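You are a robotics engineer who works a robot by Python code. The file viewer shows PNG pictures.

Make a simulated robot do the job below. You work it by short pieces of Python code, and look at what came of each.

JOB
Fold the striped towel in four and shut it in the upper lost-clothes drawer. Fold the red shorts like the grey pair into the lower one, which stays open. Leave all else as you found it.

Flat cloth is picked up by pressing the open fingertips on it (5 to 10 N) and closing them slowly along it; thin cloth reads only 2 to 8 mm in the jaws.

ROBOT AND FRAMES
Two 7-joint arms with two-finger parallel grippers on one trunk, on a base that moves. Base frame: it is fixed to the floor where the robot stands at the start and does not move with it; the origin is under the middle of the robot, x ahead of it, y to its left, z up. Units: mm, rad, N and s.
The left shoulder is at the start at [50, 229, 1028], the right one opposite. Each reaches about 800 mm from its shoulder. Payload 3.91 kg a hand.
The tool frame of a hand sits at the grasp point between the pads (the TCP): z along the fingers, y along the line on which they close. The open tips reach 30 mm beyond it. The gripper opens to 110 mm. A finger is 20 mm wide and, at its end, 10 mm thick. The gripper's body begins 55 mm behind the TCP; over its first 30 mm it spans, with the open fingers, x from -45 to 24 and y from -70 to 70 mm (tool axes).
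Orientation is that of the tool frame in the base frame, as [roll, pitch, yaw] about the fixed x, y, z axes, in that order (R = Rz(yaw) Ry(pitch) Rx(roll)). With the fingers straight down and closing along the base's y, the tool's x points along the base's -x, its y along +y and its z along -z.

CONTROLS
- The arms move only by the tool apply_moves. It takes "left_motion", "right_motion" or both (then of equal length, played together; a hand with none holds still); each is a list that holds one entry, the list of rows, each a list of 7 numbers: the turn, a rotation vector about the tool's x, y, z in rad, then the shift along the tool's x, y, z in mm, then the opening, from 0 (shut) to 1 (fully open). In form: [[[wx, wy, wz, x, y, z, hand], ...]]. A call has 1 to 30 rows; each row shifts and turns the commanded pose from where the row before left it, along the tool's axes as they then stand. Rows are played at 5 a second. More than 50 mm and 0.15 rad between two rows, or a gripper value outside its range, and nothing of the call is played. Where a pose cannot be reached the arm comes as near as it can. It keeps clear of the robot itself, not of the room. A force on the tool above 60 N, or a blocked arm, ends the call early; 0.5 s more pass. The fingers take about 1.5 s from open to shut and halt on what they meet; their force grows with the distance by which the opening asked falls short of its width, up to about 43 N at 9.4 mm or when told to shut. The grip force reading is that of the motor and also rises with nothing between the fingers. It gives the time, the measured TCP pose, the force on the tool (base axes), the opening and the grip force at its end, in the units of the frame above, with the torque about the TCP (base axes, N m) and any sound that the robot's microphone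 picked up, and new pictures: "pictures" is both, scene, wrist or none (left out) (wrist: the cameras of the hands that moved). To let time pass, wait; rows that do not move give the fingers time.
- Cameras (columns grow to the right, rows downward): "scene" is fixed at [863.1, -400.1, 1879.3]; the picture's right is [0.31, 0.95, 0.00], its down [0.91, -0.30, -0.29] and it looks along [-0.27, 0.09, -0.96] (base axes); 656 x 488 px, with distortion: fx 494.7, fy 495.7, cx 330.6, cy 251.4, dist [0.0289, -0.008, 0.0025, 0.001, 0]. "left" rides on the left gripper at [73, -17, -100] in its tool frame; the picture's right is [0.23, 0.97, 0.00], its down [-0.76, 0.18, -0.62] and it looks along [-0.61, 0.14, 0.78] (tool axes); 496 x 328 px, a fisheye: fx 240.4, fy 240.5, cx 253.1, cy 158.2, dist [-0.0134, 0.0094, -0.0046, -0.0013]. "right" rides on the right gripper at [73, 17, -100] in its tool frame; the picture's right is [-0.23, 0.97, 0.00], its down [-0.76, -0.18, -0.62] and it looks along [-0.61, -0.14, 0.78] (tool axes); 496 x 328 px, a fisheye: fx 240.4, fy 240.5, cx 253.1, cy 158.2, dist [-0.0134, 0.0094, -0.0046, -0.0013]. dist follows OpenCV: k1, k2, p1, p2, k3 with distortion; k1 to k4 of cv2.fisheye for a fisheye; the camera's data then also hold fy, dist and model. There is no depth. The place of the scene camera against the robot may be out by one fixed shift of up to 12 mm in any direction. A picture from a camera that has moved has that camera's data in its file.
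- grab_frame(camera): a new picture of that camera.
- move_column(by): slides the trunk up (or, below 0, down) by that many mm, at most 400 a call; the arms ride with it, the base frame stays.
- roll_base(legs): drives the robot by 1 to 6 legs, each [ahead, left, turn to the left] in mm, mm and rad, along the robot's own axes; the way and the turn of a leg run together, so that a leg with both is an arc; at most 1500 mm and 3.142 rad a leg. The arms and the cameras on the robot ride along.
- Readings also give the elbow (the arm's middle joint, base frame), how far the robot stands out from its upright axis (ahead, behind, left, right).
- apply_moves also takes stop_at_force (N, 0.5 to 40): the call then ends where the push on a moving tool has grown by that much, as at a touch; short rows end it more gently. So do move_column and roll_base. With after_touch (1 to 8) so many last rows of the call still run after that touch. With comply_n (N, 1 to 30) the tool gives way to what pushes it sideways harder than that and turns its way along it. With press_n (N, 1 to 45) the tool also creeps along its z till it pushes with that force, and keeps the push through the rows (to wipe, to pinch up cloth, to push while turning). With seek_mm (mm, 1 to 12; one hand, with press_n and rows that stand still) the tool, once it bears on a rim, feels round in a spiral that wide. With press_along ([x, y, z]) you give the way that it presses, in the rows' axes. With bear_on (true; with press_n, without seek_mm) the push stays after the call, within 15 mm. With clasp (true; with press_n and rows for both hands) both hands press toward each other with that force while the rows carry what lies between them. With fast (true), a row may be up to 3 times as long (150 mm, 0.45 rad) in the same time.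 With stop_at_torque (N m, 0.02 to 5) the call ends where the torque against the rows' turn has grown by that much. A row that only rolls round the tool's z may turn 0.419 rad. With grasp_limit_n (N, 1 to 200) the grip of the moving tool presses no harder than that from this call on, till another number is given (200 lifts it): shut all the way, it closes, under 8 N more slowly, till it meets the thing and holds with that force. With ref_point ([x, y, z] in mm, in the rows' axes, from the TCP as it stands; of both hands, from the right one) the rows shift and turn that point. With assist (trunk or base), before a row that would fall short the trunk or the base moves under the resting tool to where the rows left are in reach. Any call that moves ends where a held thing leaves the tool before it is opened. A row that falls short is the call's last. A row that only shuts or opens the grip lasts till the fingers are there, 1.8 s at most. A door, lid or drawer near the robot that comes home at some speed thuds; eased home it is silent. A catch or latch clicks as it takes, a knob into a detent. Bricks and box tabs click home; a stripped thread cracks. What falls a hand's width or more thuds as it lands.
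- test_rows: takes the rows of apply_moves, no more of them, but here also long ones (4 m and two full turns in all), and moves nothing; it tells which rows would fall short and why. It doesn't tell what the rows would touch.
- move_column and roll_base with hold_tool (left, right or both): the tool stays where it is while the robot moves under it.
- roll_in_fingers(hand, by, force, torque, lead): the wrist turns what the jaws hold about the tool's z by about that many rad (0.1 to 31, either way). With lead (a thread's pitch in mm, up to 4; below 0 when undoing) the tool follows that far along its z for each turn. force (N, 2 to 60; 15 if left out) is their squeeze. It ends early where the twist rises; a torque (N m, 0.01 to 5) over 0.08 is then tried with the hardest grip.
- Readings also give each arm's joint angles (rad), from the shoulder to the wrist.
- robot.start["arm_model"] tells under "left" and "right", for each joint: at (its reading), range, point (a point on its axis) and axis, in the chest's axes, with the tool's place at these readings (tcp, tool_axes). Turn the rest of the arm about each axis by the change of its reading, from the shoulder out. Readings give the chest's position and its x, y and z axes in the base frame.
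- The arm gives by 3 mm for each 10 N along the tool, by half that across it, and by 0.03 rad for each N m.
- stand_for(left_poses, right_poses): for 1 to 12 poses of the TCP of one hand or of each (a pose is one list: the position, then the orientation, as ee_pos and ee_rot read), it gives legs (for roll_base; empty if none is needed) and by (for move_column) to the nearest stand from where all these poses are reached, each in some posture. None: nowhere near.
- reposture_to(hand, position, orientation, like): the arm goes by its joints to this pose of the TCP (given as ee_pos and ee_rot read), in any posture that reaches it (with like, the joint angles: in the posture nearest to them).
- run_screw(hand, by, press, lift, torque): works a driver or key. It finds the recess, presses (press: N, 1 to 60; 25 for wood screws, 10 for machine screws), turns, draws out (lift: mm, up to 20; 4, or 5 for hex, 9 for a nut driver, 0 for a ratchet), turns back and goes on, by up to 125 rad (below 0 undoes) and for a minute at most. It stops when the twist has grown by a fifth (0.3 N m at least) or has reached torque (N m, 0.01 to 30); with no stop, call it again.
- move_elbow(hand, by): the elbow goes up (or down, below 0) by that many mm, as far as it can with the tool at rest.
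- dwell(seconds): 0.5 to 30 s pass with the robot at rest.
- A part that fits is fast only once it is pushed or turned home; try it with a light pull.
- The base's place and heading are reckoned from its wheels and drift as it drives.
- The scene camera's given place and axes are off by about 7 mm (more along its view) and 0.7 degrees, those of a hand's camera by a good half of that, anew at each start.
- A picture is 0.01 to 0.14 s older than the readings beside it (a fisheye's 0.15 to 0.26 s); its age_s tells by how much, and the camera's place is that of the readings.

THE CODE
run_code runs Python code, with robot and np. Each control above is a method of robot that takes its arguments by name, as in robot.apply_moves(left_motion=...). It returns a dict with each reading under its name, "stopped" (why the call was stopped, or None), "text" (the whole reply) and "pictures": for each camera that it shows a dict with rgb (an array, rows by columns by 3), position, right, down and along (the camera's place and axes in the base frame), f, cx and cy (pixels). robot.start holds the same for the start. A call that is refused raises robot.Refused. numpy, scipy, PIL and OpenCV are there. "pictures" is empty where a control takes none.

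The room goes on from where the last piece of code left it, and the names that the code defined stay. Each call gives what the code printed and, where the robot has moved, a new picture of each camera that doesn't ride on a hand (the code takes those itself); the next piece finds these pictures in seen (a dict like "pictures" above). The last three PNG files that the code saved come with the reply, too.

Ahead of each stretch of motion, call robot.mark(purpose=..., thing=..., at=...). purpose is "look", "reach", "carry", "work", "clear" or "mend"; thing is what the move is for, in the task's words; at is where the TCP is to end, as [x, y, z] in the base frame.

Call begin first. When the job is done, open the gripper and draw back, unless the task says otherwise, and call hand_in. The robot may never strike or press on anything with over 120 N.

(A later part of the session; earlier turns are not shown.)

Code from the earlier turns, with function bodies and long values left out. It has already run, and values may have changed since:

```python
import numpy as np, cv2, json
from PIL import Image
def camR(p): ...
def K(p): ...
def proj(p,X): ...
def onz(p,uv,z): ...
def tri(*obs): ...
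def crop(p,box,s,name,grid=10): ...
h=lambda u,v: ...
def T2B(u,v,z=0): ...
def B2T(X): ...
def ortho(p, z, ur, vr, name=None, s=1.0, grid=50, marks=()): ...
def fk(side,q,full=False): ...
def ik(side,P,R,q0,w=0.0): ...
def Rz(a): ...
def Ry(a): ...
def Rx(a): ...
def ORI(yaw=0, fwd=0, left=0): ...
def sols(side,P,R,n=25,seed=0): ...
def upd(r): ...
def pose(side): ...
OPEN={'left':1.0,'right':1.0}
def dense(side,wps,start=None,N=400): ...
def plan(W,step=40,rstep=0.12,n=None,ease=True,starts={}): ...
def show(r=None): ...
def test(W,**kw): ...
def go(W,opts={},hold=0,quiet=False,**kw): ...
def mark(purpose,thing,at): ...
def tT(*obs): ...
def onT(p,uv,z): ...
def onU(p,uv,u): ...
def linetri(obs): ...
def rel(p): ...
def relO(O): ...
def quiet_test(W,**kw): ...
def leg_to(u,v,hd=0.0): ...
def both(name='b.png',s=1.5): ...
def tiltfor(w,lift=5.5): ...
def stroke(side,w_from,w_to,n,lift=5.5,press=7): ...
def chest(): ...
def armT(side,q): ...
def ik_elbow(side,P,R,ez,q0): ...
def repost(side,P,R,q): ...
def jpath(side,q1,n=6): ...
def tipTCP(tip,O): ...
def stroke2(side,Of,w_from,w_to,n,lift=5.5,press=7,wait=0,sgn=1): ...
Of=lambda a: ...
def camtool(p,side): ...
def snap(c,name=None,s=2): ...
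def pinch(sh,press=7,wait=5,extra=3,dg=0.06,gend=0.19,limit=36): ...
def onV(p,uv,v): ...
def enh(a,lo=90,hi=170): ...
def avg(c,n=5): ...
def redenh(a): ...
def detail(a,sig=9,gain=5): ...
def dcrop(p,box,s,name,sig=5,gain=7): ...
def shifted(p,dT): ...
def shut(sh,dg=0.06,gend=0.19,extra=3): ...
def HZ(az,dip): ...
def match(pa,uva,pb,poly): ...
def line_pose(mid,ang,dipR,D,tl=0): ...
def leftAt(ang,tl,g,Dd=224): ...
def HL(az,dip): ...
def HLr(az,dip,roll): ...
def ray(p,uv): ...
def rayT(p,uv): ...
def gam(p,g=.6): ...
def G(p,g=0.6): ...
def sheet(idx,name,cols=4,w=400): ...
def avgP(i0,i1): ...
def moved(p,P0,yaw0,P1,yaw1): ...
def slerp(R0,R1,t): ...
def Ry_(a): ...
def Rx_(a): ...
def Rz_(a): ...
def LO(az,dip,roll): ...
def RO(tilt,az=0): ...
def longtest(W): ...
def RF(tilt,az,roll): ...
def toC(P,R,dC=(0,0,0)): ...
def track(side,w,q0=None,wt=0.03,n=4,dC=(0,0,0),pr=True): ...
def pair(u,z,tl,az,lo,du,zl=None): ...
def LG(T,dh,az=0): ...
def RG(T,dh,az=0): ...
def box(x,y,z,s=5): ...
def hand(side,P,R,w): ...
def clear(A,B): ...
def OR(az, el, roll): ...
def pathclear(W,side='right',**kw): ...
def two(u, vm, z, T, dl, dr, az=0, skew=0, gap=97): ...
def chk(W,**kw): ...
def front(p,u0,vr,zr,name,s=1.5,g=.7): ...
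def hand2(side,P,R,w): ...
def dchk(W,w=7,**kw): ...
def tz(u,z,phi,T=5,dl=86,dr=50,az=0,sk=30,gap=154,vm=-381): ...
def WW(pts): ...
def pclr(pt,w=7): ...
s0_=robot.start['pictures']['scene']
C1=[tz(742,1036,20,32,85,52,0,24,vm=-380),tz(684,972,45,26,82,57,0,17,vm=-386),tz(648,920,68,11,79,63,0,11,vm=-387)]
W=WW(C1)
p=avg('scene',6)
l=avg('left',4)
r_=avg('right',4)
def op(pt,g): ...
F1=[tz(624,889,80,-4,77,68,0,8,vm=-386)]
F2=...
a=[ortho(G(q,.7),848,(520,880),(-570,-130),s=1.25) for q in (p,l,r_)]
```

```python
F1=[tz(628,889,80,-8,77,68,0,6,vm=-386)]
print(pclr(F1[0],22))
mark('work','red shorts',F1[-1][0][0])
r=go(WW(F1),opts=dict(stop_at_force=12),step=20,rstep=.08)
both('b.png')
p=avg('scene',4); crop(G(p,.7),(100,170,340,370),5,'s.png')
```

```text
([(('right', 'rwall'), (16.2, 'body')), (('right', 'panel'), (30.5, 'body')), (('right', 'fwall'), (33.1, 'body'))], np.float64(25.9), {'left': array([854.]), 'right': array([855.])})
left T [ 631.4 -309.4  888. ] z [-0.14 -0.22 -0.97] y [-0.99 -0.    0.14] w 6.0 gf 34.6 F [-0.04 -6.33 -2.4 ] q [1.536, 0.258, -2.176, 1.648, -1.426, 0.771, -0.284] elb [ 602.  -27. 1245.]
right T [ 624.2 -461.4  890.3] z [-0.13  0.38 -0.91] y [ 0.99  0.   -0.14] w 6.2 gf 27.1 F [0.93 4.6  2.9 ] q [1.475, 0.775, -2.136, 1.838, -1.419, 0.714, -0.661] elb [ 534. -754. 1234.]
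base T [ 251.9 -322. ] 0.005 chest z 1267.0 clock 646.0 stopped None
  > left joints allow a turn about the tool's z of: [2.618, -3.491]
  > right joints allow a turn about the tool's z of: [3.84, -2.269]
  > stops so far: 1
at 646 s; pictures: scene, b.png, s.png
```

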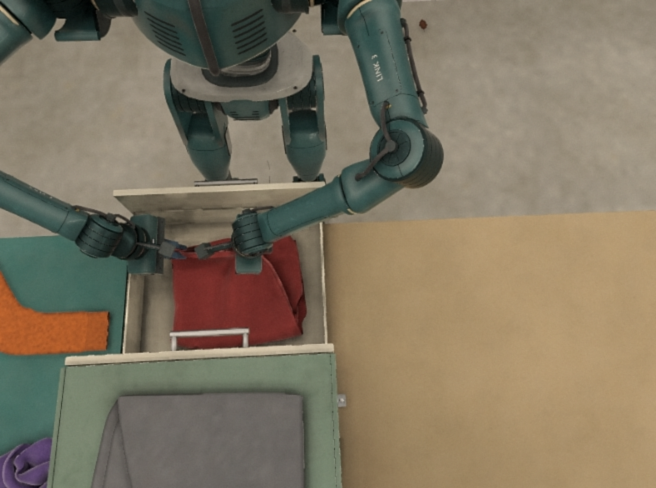

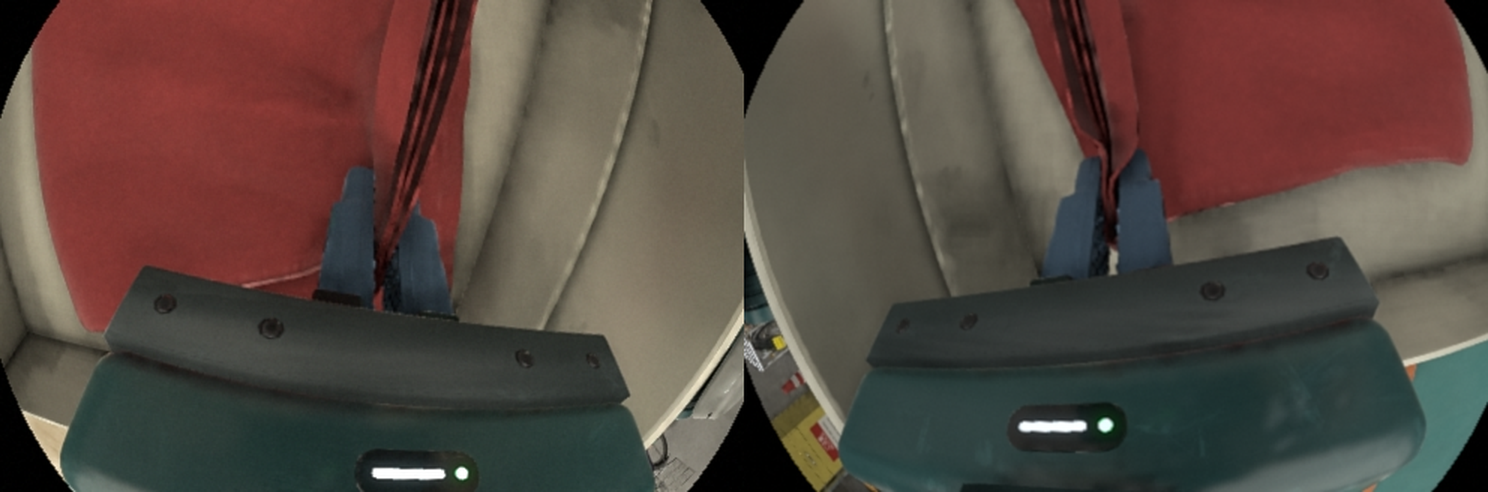

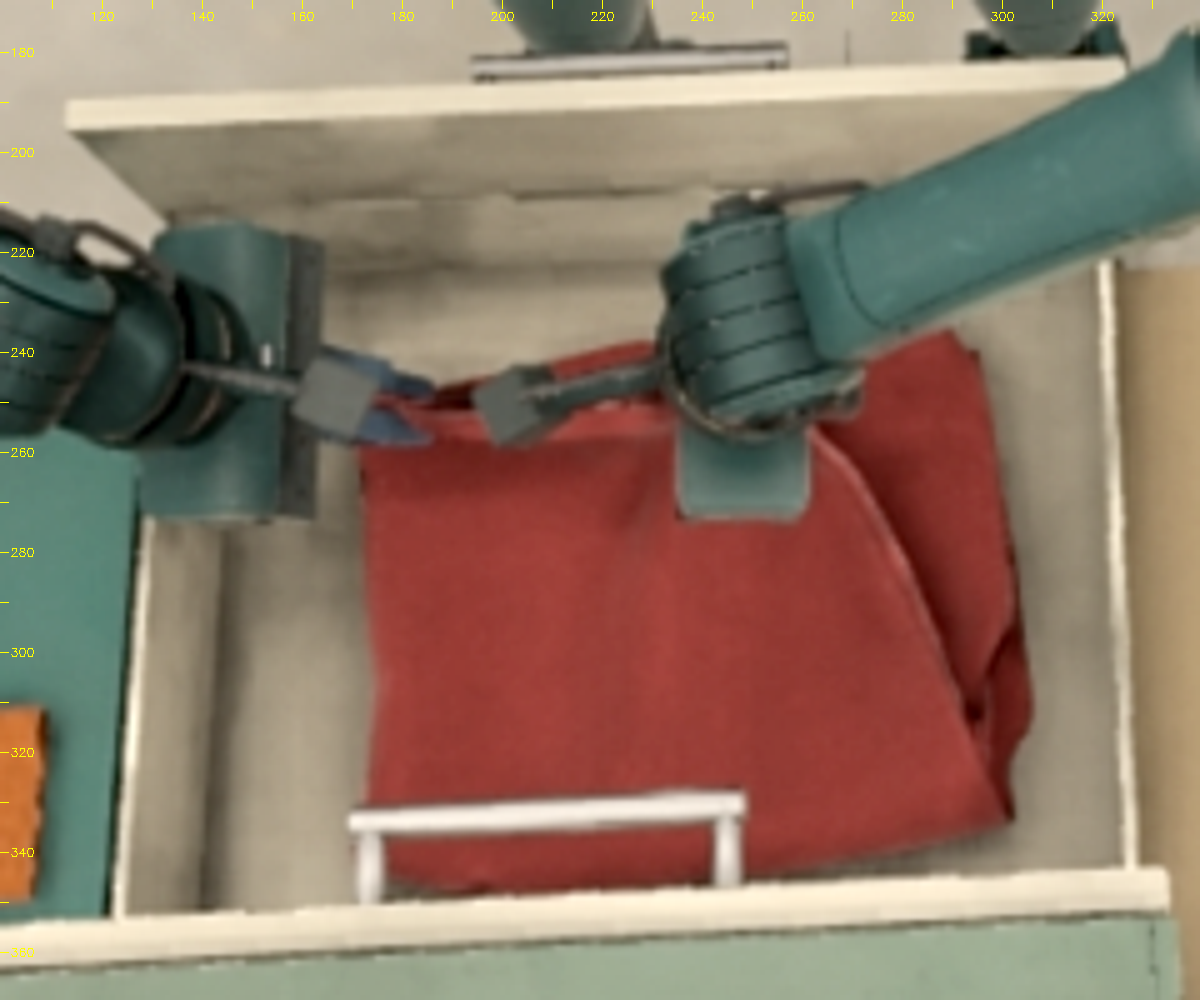

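```python
F1o=[op(F1[0],.2)]
F2=[op(tz(614,894,85,-16,76,67,0,6,vm=-385),.2),op(tz(605,908,85,-25,76,65,0,6,vm=-385),.2),op(tz(608,950,85,-22,78,61,0,6,vm=-385),.2),op(tz(625,1020,85,-8,80,58,0,6,vm=-385),.2)]
print(dchk(WW(F2),w=22,step=20,rstep=.08), chk(WW(F2),step=20,rstep=.08))
mark('clear','red shorts',F2[-1][0][0])
r=upd(robot.apply_moves(left_motion=[[[0,0,0,0,0,0,.2]]],right_motion=[[[0,0,0,0,0,0,.2]]])); OPEN['left']=OPEN['right']=.2
print(r['left_grip_width'],r['right_grip_width'],r['stopped'])
r=go(WW(F2),step=20,rstep=.08)
both('b.png')
p=avg('scene',4); crop(G(p,.7),(100,170,340,370),5,'s.png')
```

```text
[(('right', 'rwall'), (12.4, 'body', [604.0, -462.0, 901.0])), (('right', 'panel'), (20.6, 'body', [604.0, -462.0, 901.0])), (('right', 'fwall'), (26.9, 'f-', [602.0, -462.0, 909.0])), (('left', 'panel'), (30.4, 'body', [610.0, -308.0, 900.0]))] (np.float64(275.6), np.float64(28.3), array([152.2, 154. ]))
22.0 22.3 None
left T [ 629.  -305.5 1021.8] z [-0.14 -0.17 -0.97] y [-0.99 -0.    0.14] w 22.0 gf 0.1 F [-0.16 -0.56 -0.1 ] q [1.805, 0.339, -2.035, 1.827, -1.239, 1.005, -0.251] elb [ 591.   -4. 1328.]
right T [ 623.1 -462.3 1017.7] z [-0.12  0.51 -0.85] y [ 0.99  0.   -0.14] w 22.3 gf 0.0 F [ 0.6  -0.67  1.1 ] q [1.656, 0.986, -1.977, 2.033, -1.201, 0.878, -0.716] elb [ 489. -798. 1276.]
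base T [ 251.9 -322. ] 0.005 chest z 1267.8 clock 650.6 stopped None
  > left joints allow a turn about the tool's z of: [2.793, -3.665]
  > right joints allow a turn about the tool's z of: [4.014, -2.269]
  > stops so far: 1
at 651 s; pictures: scene, b.png, s.png
```

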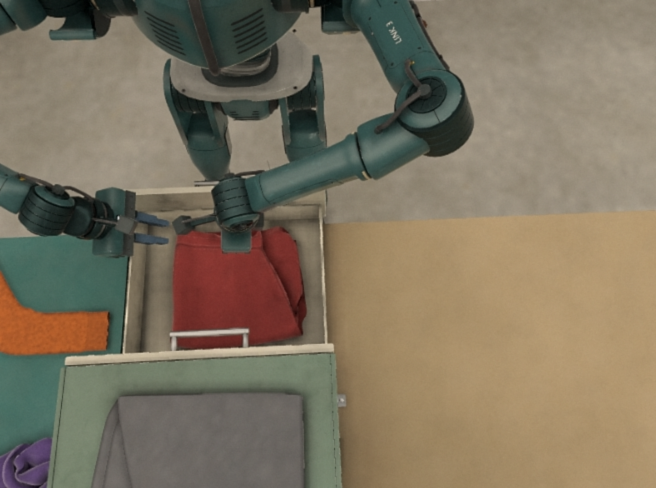

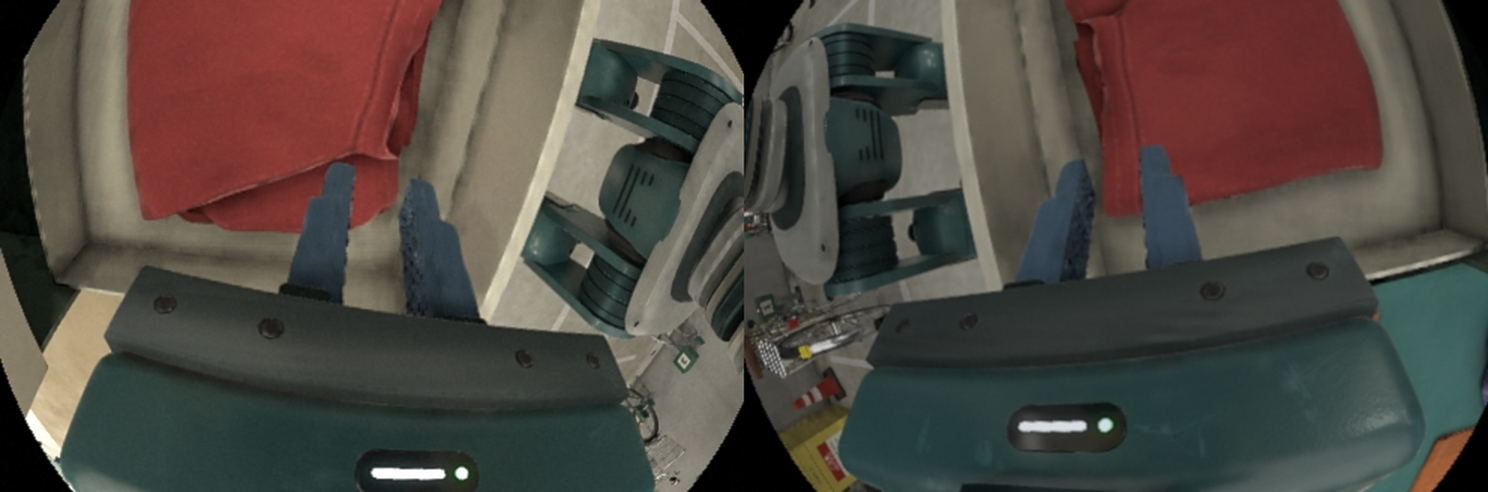

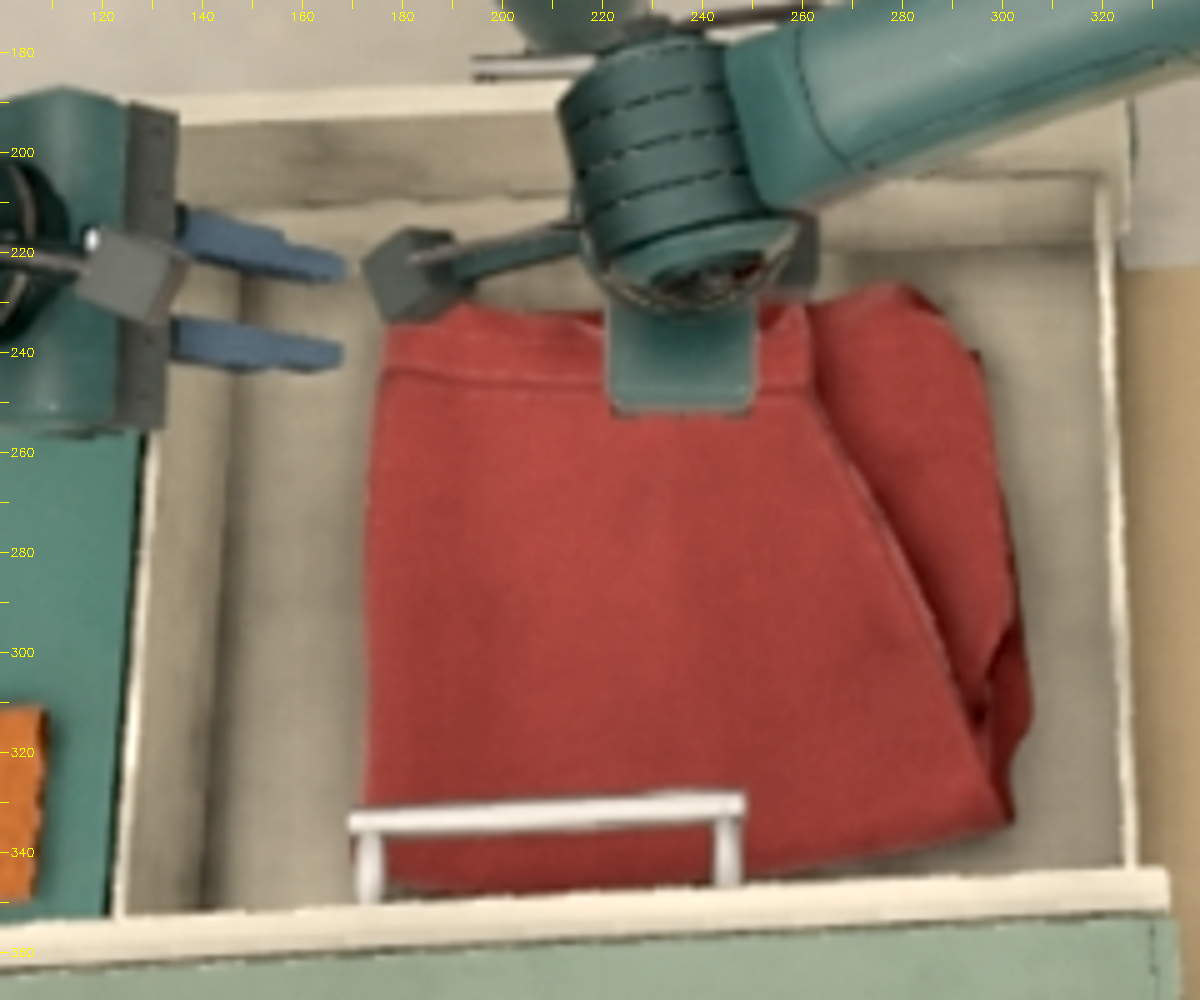

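```python
W={'left':[((590,-250,1090),LG(0,82),.5),((490,-90,1170),LG(8,82),1.)],'right':[((585,-490,1090),RG(0,66),.5),((490,-570,1170),RG(8,76),1.)]}
print(quiet_test(W,step=40), dchk(W,w=60,step=40), chk(W,step=40))
n,t=quiet_test(W,step=40)
if t=='every row is in reach':
    mark('clear','red shorts',(490,-90,1170))
    r=go(W,step=40,hold=2)
    p=avg('scene',6); crop(G(p,.75),(40,150,380,488),3,'s.png')
    ortho(G(p,.75),845,(480,1080),(-620,-100),'o.png',s=1.7)
    both('b.png')
```

```text
(10, 'left hand would fall short: row 8, 9, 10 (row 8: joint 4 at its end (1 is at the shoulder); short by 29.0 mm and 0.017 rad; the last pose is in reach with the trunk moved by -100.0 mm; with assist the robot looks for a place from which the rows are in reach)\nright hand would fall short: row 8, 9, 10 (row 8: joint 4 at its end (1 is at the shoulder); short by 26.0 mm and 0.035 rad; the last pose is in reach with the trunk moved by -100.0 mm; with assist the robot looks for a place from which the rows are in reach)') [(('right', 'panel'), (55.5, 'f-', [623.0, -462.0, 1018.0]))] (np.float64(350.5), np.float64(70.6), array([157., 480.]))
at 651 s; pictures: scene
```

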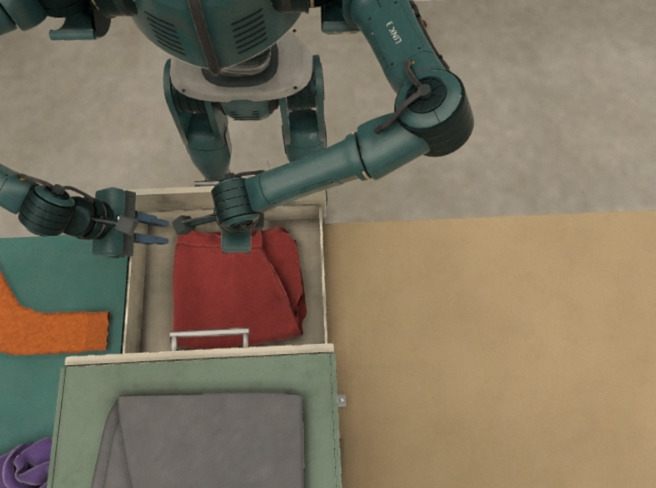

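```python
W={'left':[((610,-250,1090),LG(-3,82),.5),((575,-90,1170),LG(0,82),1.)],'right':[((605,-495,1090),RG(-3,66),.5),((575,-580,1170),RG(0,76),1.)]}
n,t=quiet_test(W,step=40); print(n,t,dchk(W,w=60,step=40), chk(W,step=40))
if t=='every row is in reach':
    mark('clear','red shorts',(575,-90,1170))
    r=go(W,step=40,hold=2)
    p=avg('scene',6); crop(G(p,.75),(40,150,380,488),3,'s.png')
    ortho(G(p,.75),845,(480,1080),(-620,-100),'o.png',s=1.7)
    both('b.png')
```

```text
9 every row is in reach [(('right', 'panel'), (55.5, 'f-', [623.0, -462.0, 1018.0]))] (np.float64(348.3), np.float64(75.7), array([157., 490.]))
left T [ 574.9  -88.6 1168.9] z [-0.   -0.14 -0.99] y [-1.  0.  0.] w 110.0 gf 0.1 F [ 0.11 -0.8   0.2 ] q [2.288, 1.175, -2.021, 2.278, -1.155, 1.449, -0.543] elb [ 405.  187. 1350.]
right T [ 574.4 -580.6 1169.9] z [ 0.    0.25 -0.97] y [ 1. -0.  0.] w 110.0 gf 0.1 F [ 0.23 -0.46  0.8 ] q [2.121, 1.365, -1.831, 2.262, -1.155, 1.511, -0.651] elb [ 377. -850. 1306.]
base T [ 251.9 -322. ] 0.005 chest z 1266.9 clock 652.9 stopped None
  > left joints allow a turn about the tool's z of: [2.443, -3.665]
  > right joints allow a turn about the tool's z of: [3.665, -2.269]
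  > stops so far: 1
at 653 s; pictures: scene, s.png, o.png, b.png
```

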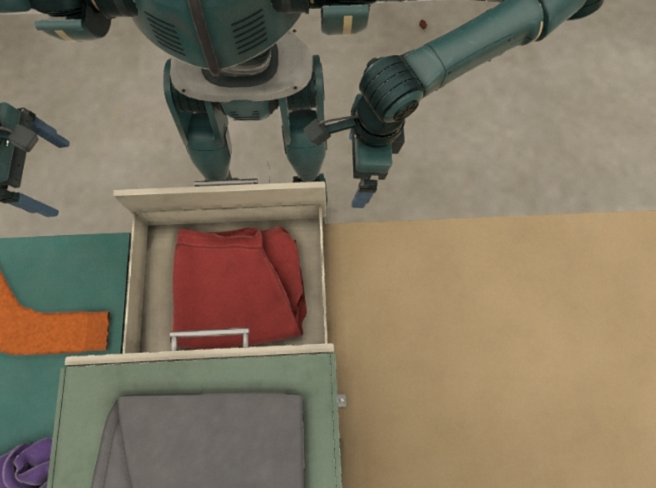

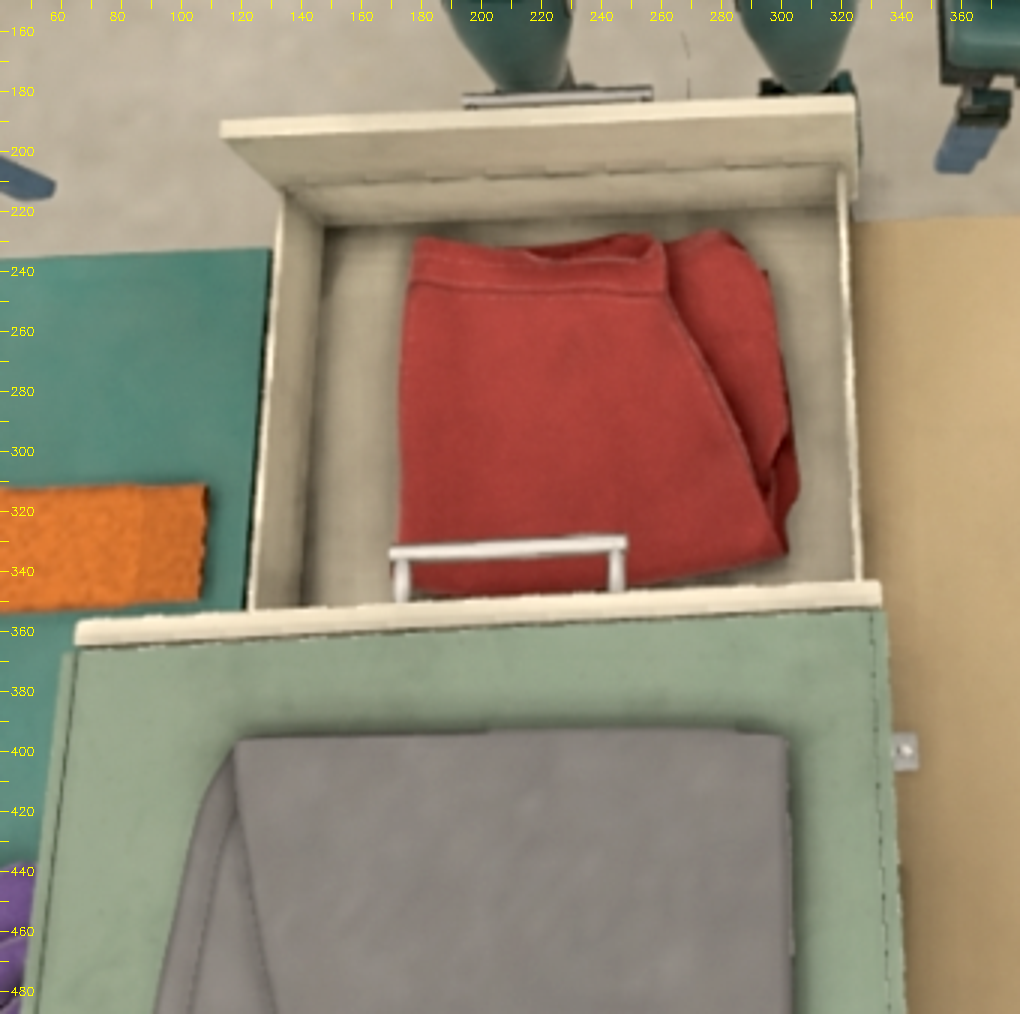

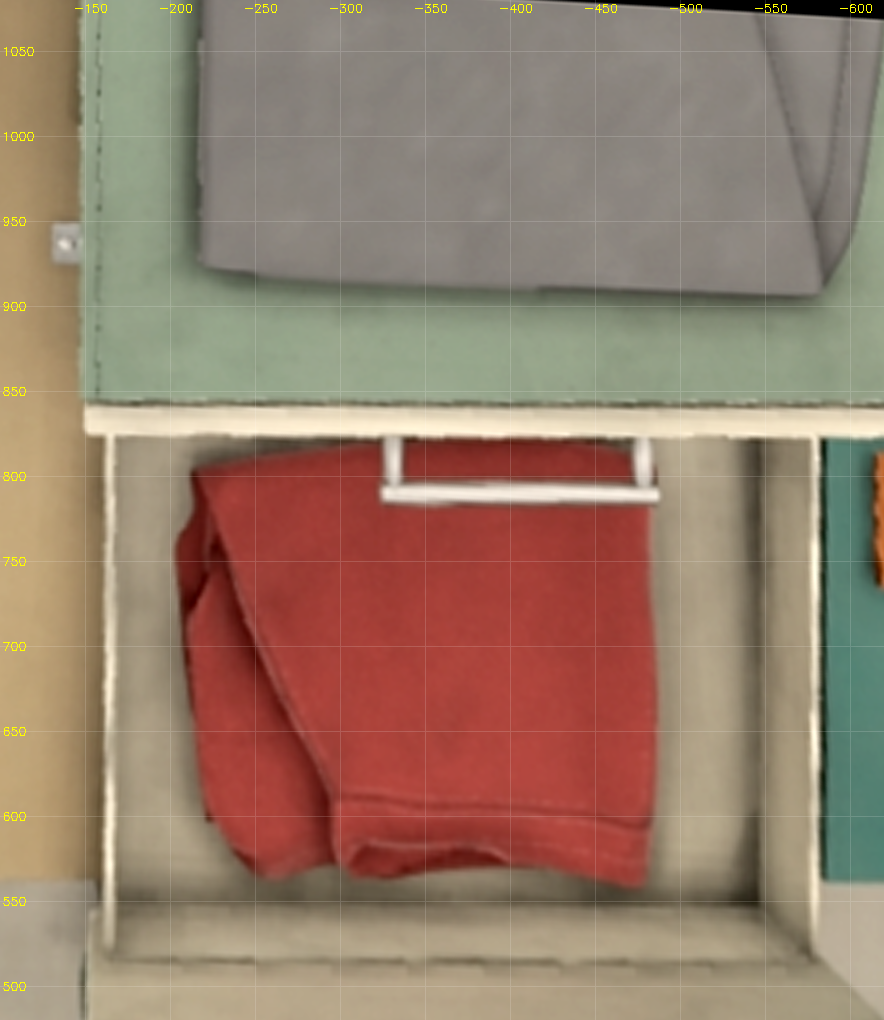

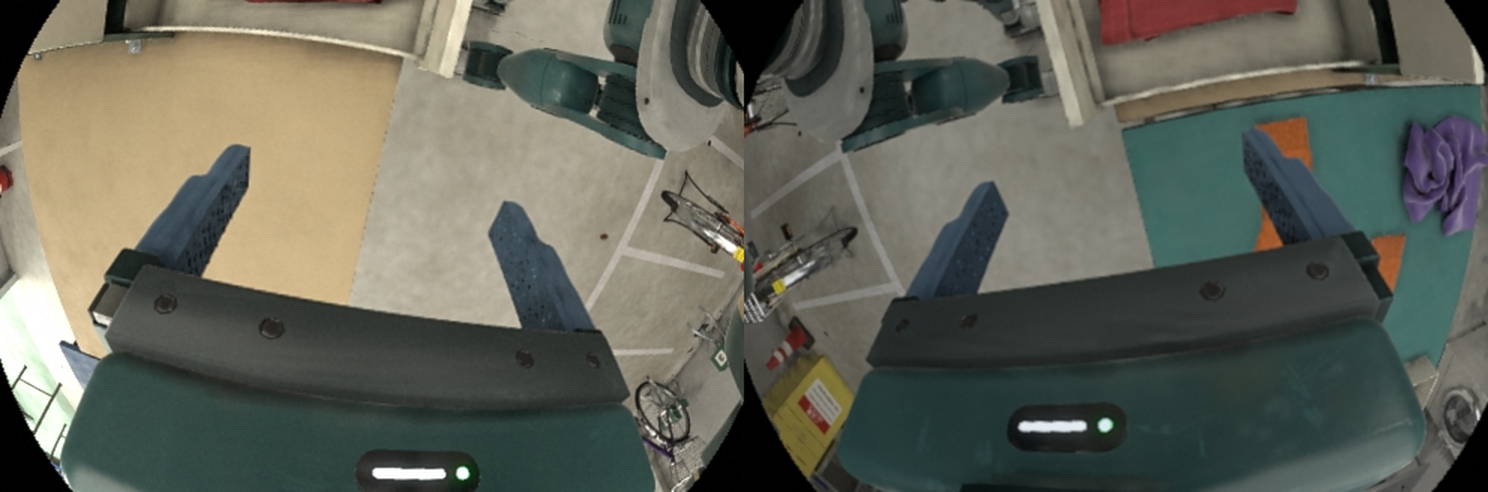

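```python
a=np.hstack([G(s0_,.8)['rgb'],G(p,.8)['rgb']])
Image.fromarray(a).resize((int(a.shape[1]*1.3),int(a.shape[0]*1.3)),Image.LANCZOS).save('a.png')
A_=s0_['rgb'][170:488,0:360].astype(float); B_=p['rgb'][170:488,0:360].astype(float)
Image.fromarray(((A_+B_)/2).astype(np.uint8)).resize((1080,954),Image.BICUBIC).save('c.png')
```

```text
at 653 s; pictures: a.png, c.png
```

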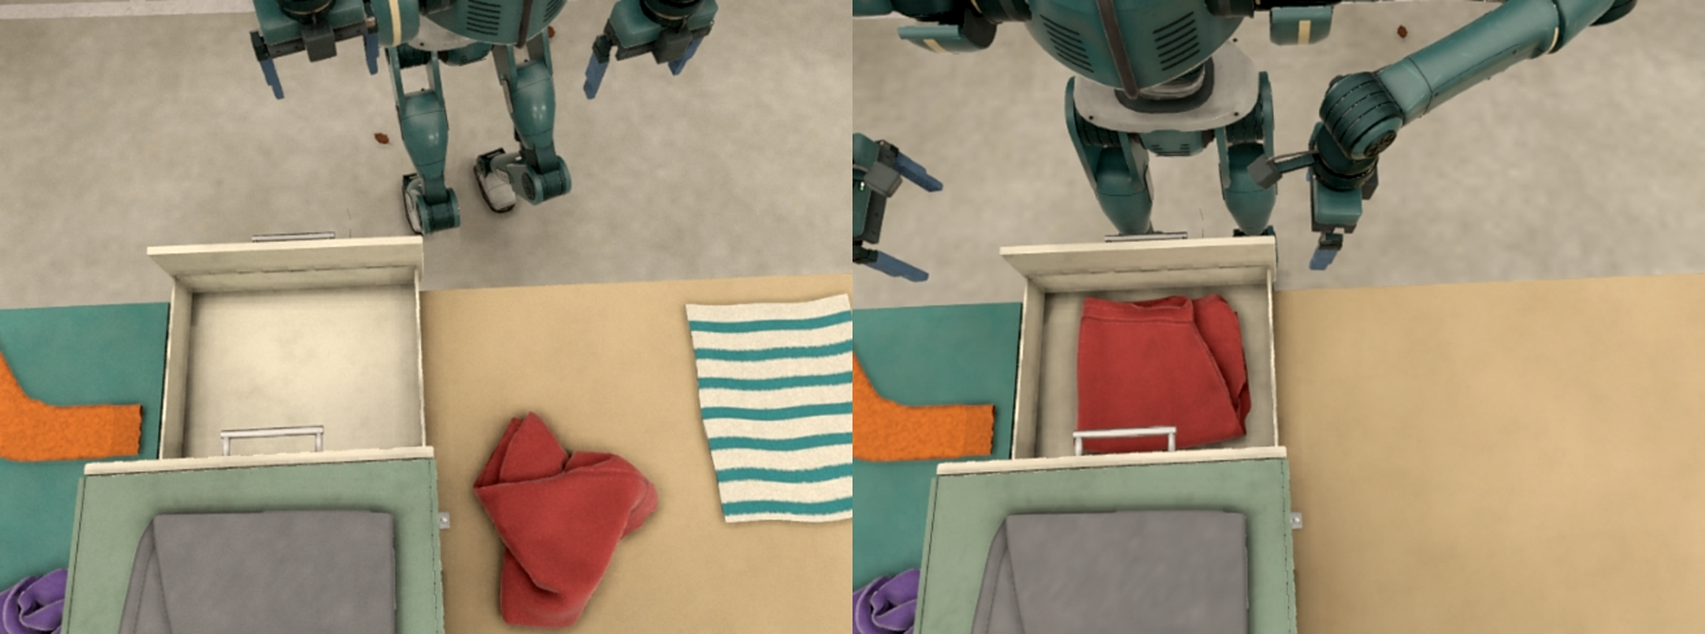

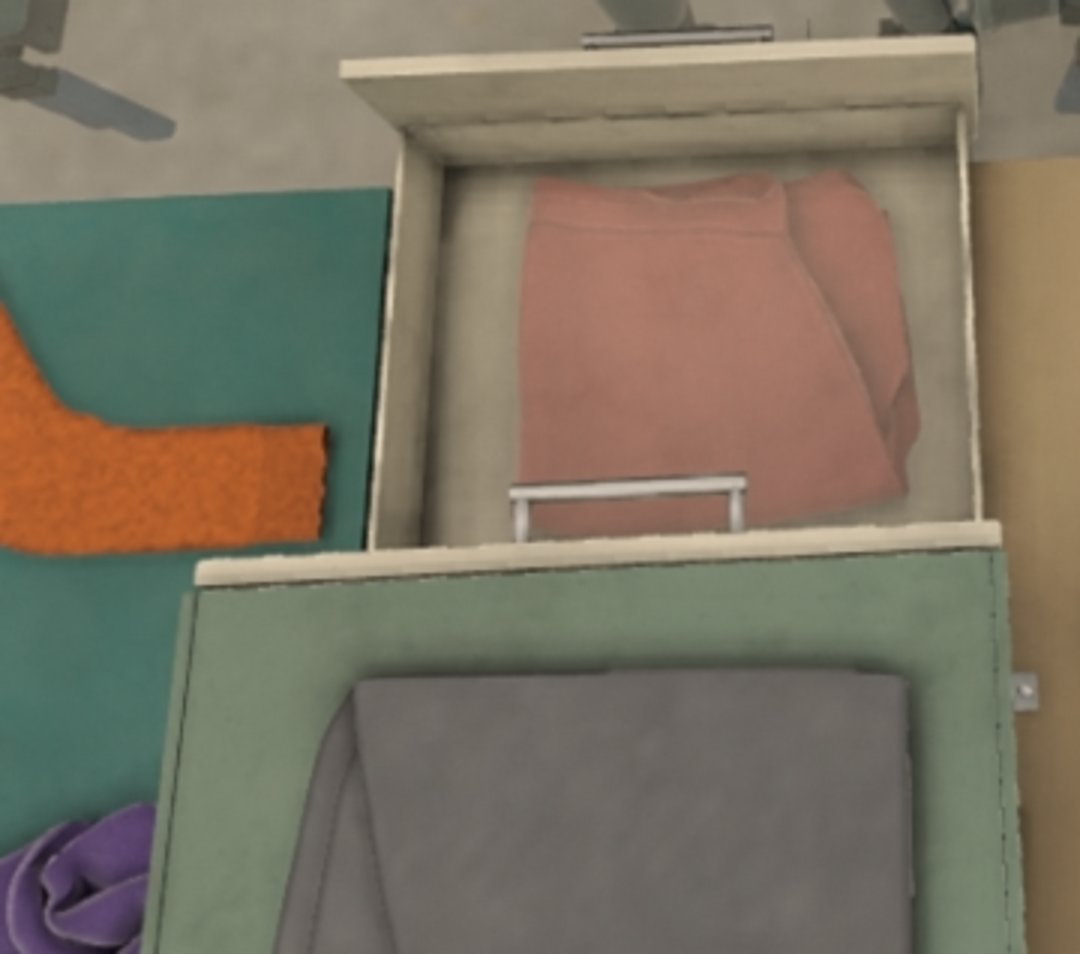

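Request:
hand_in()

```text
Handed in.
```

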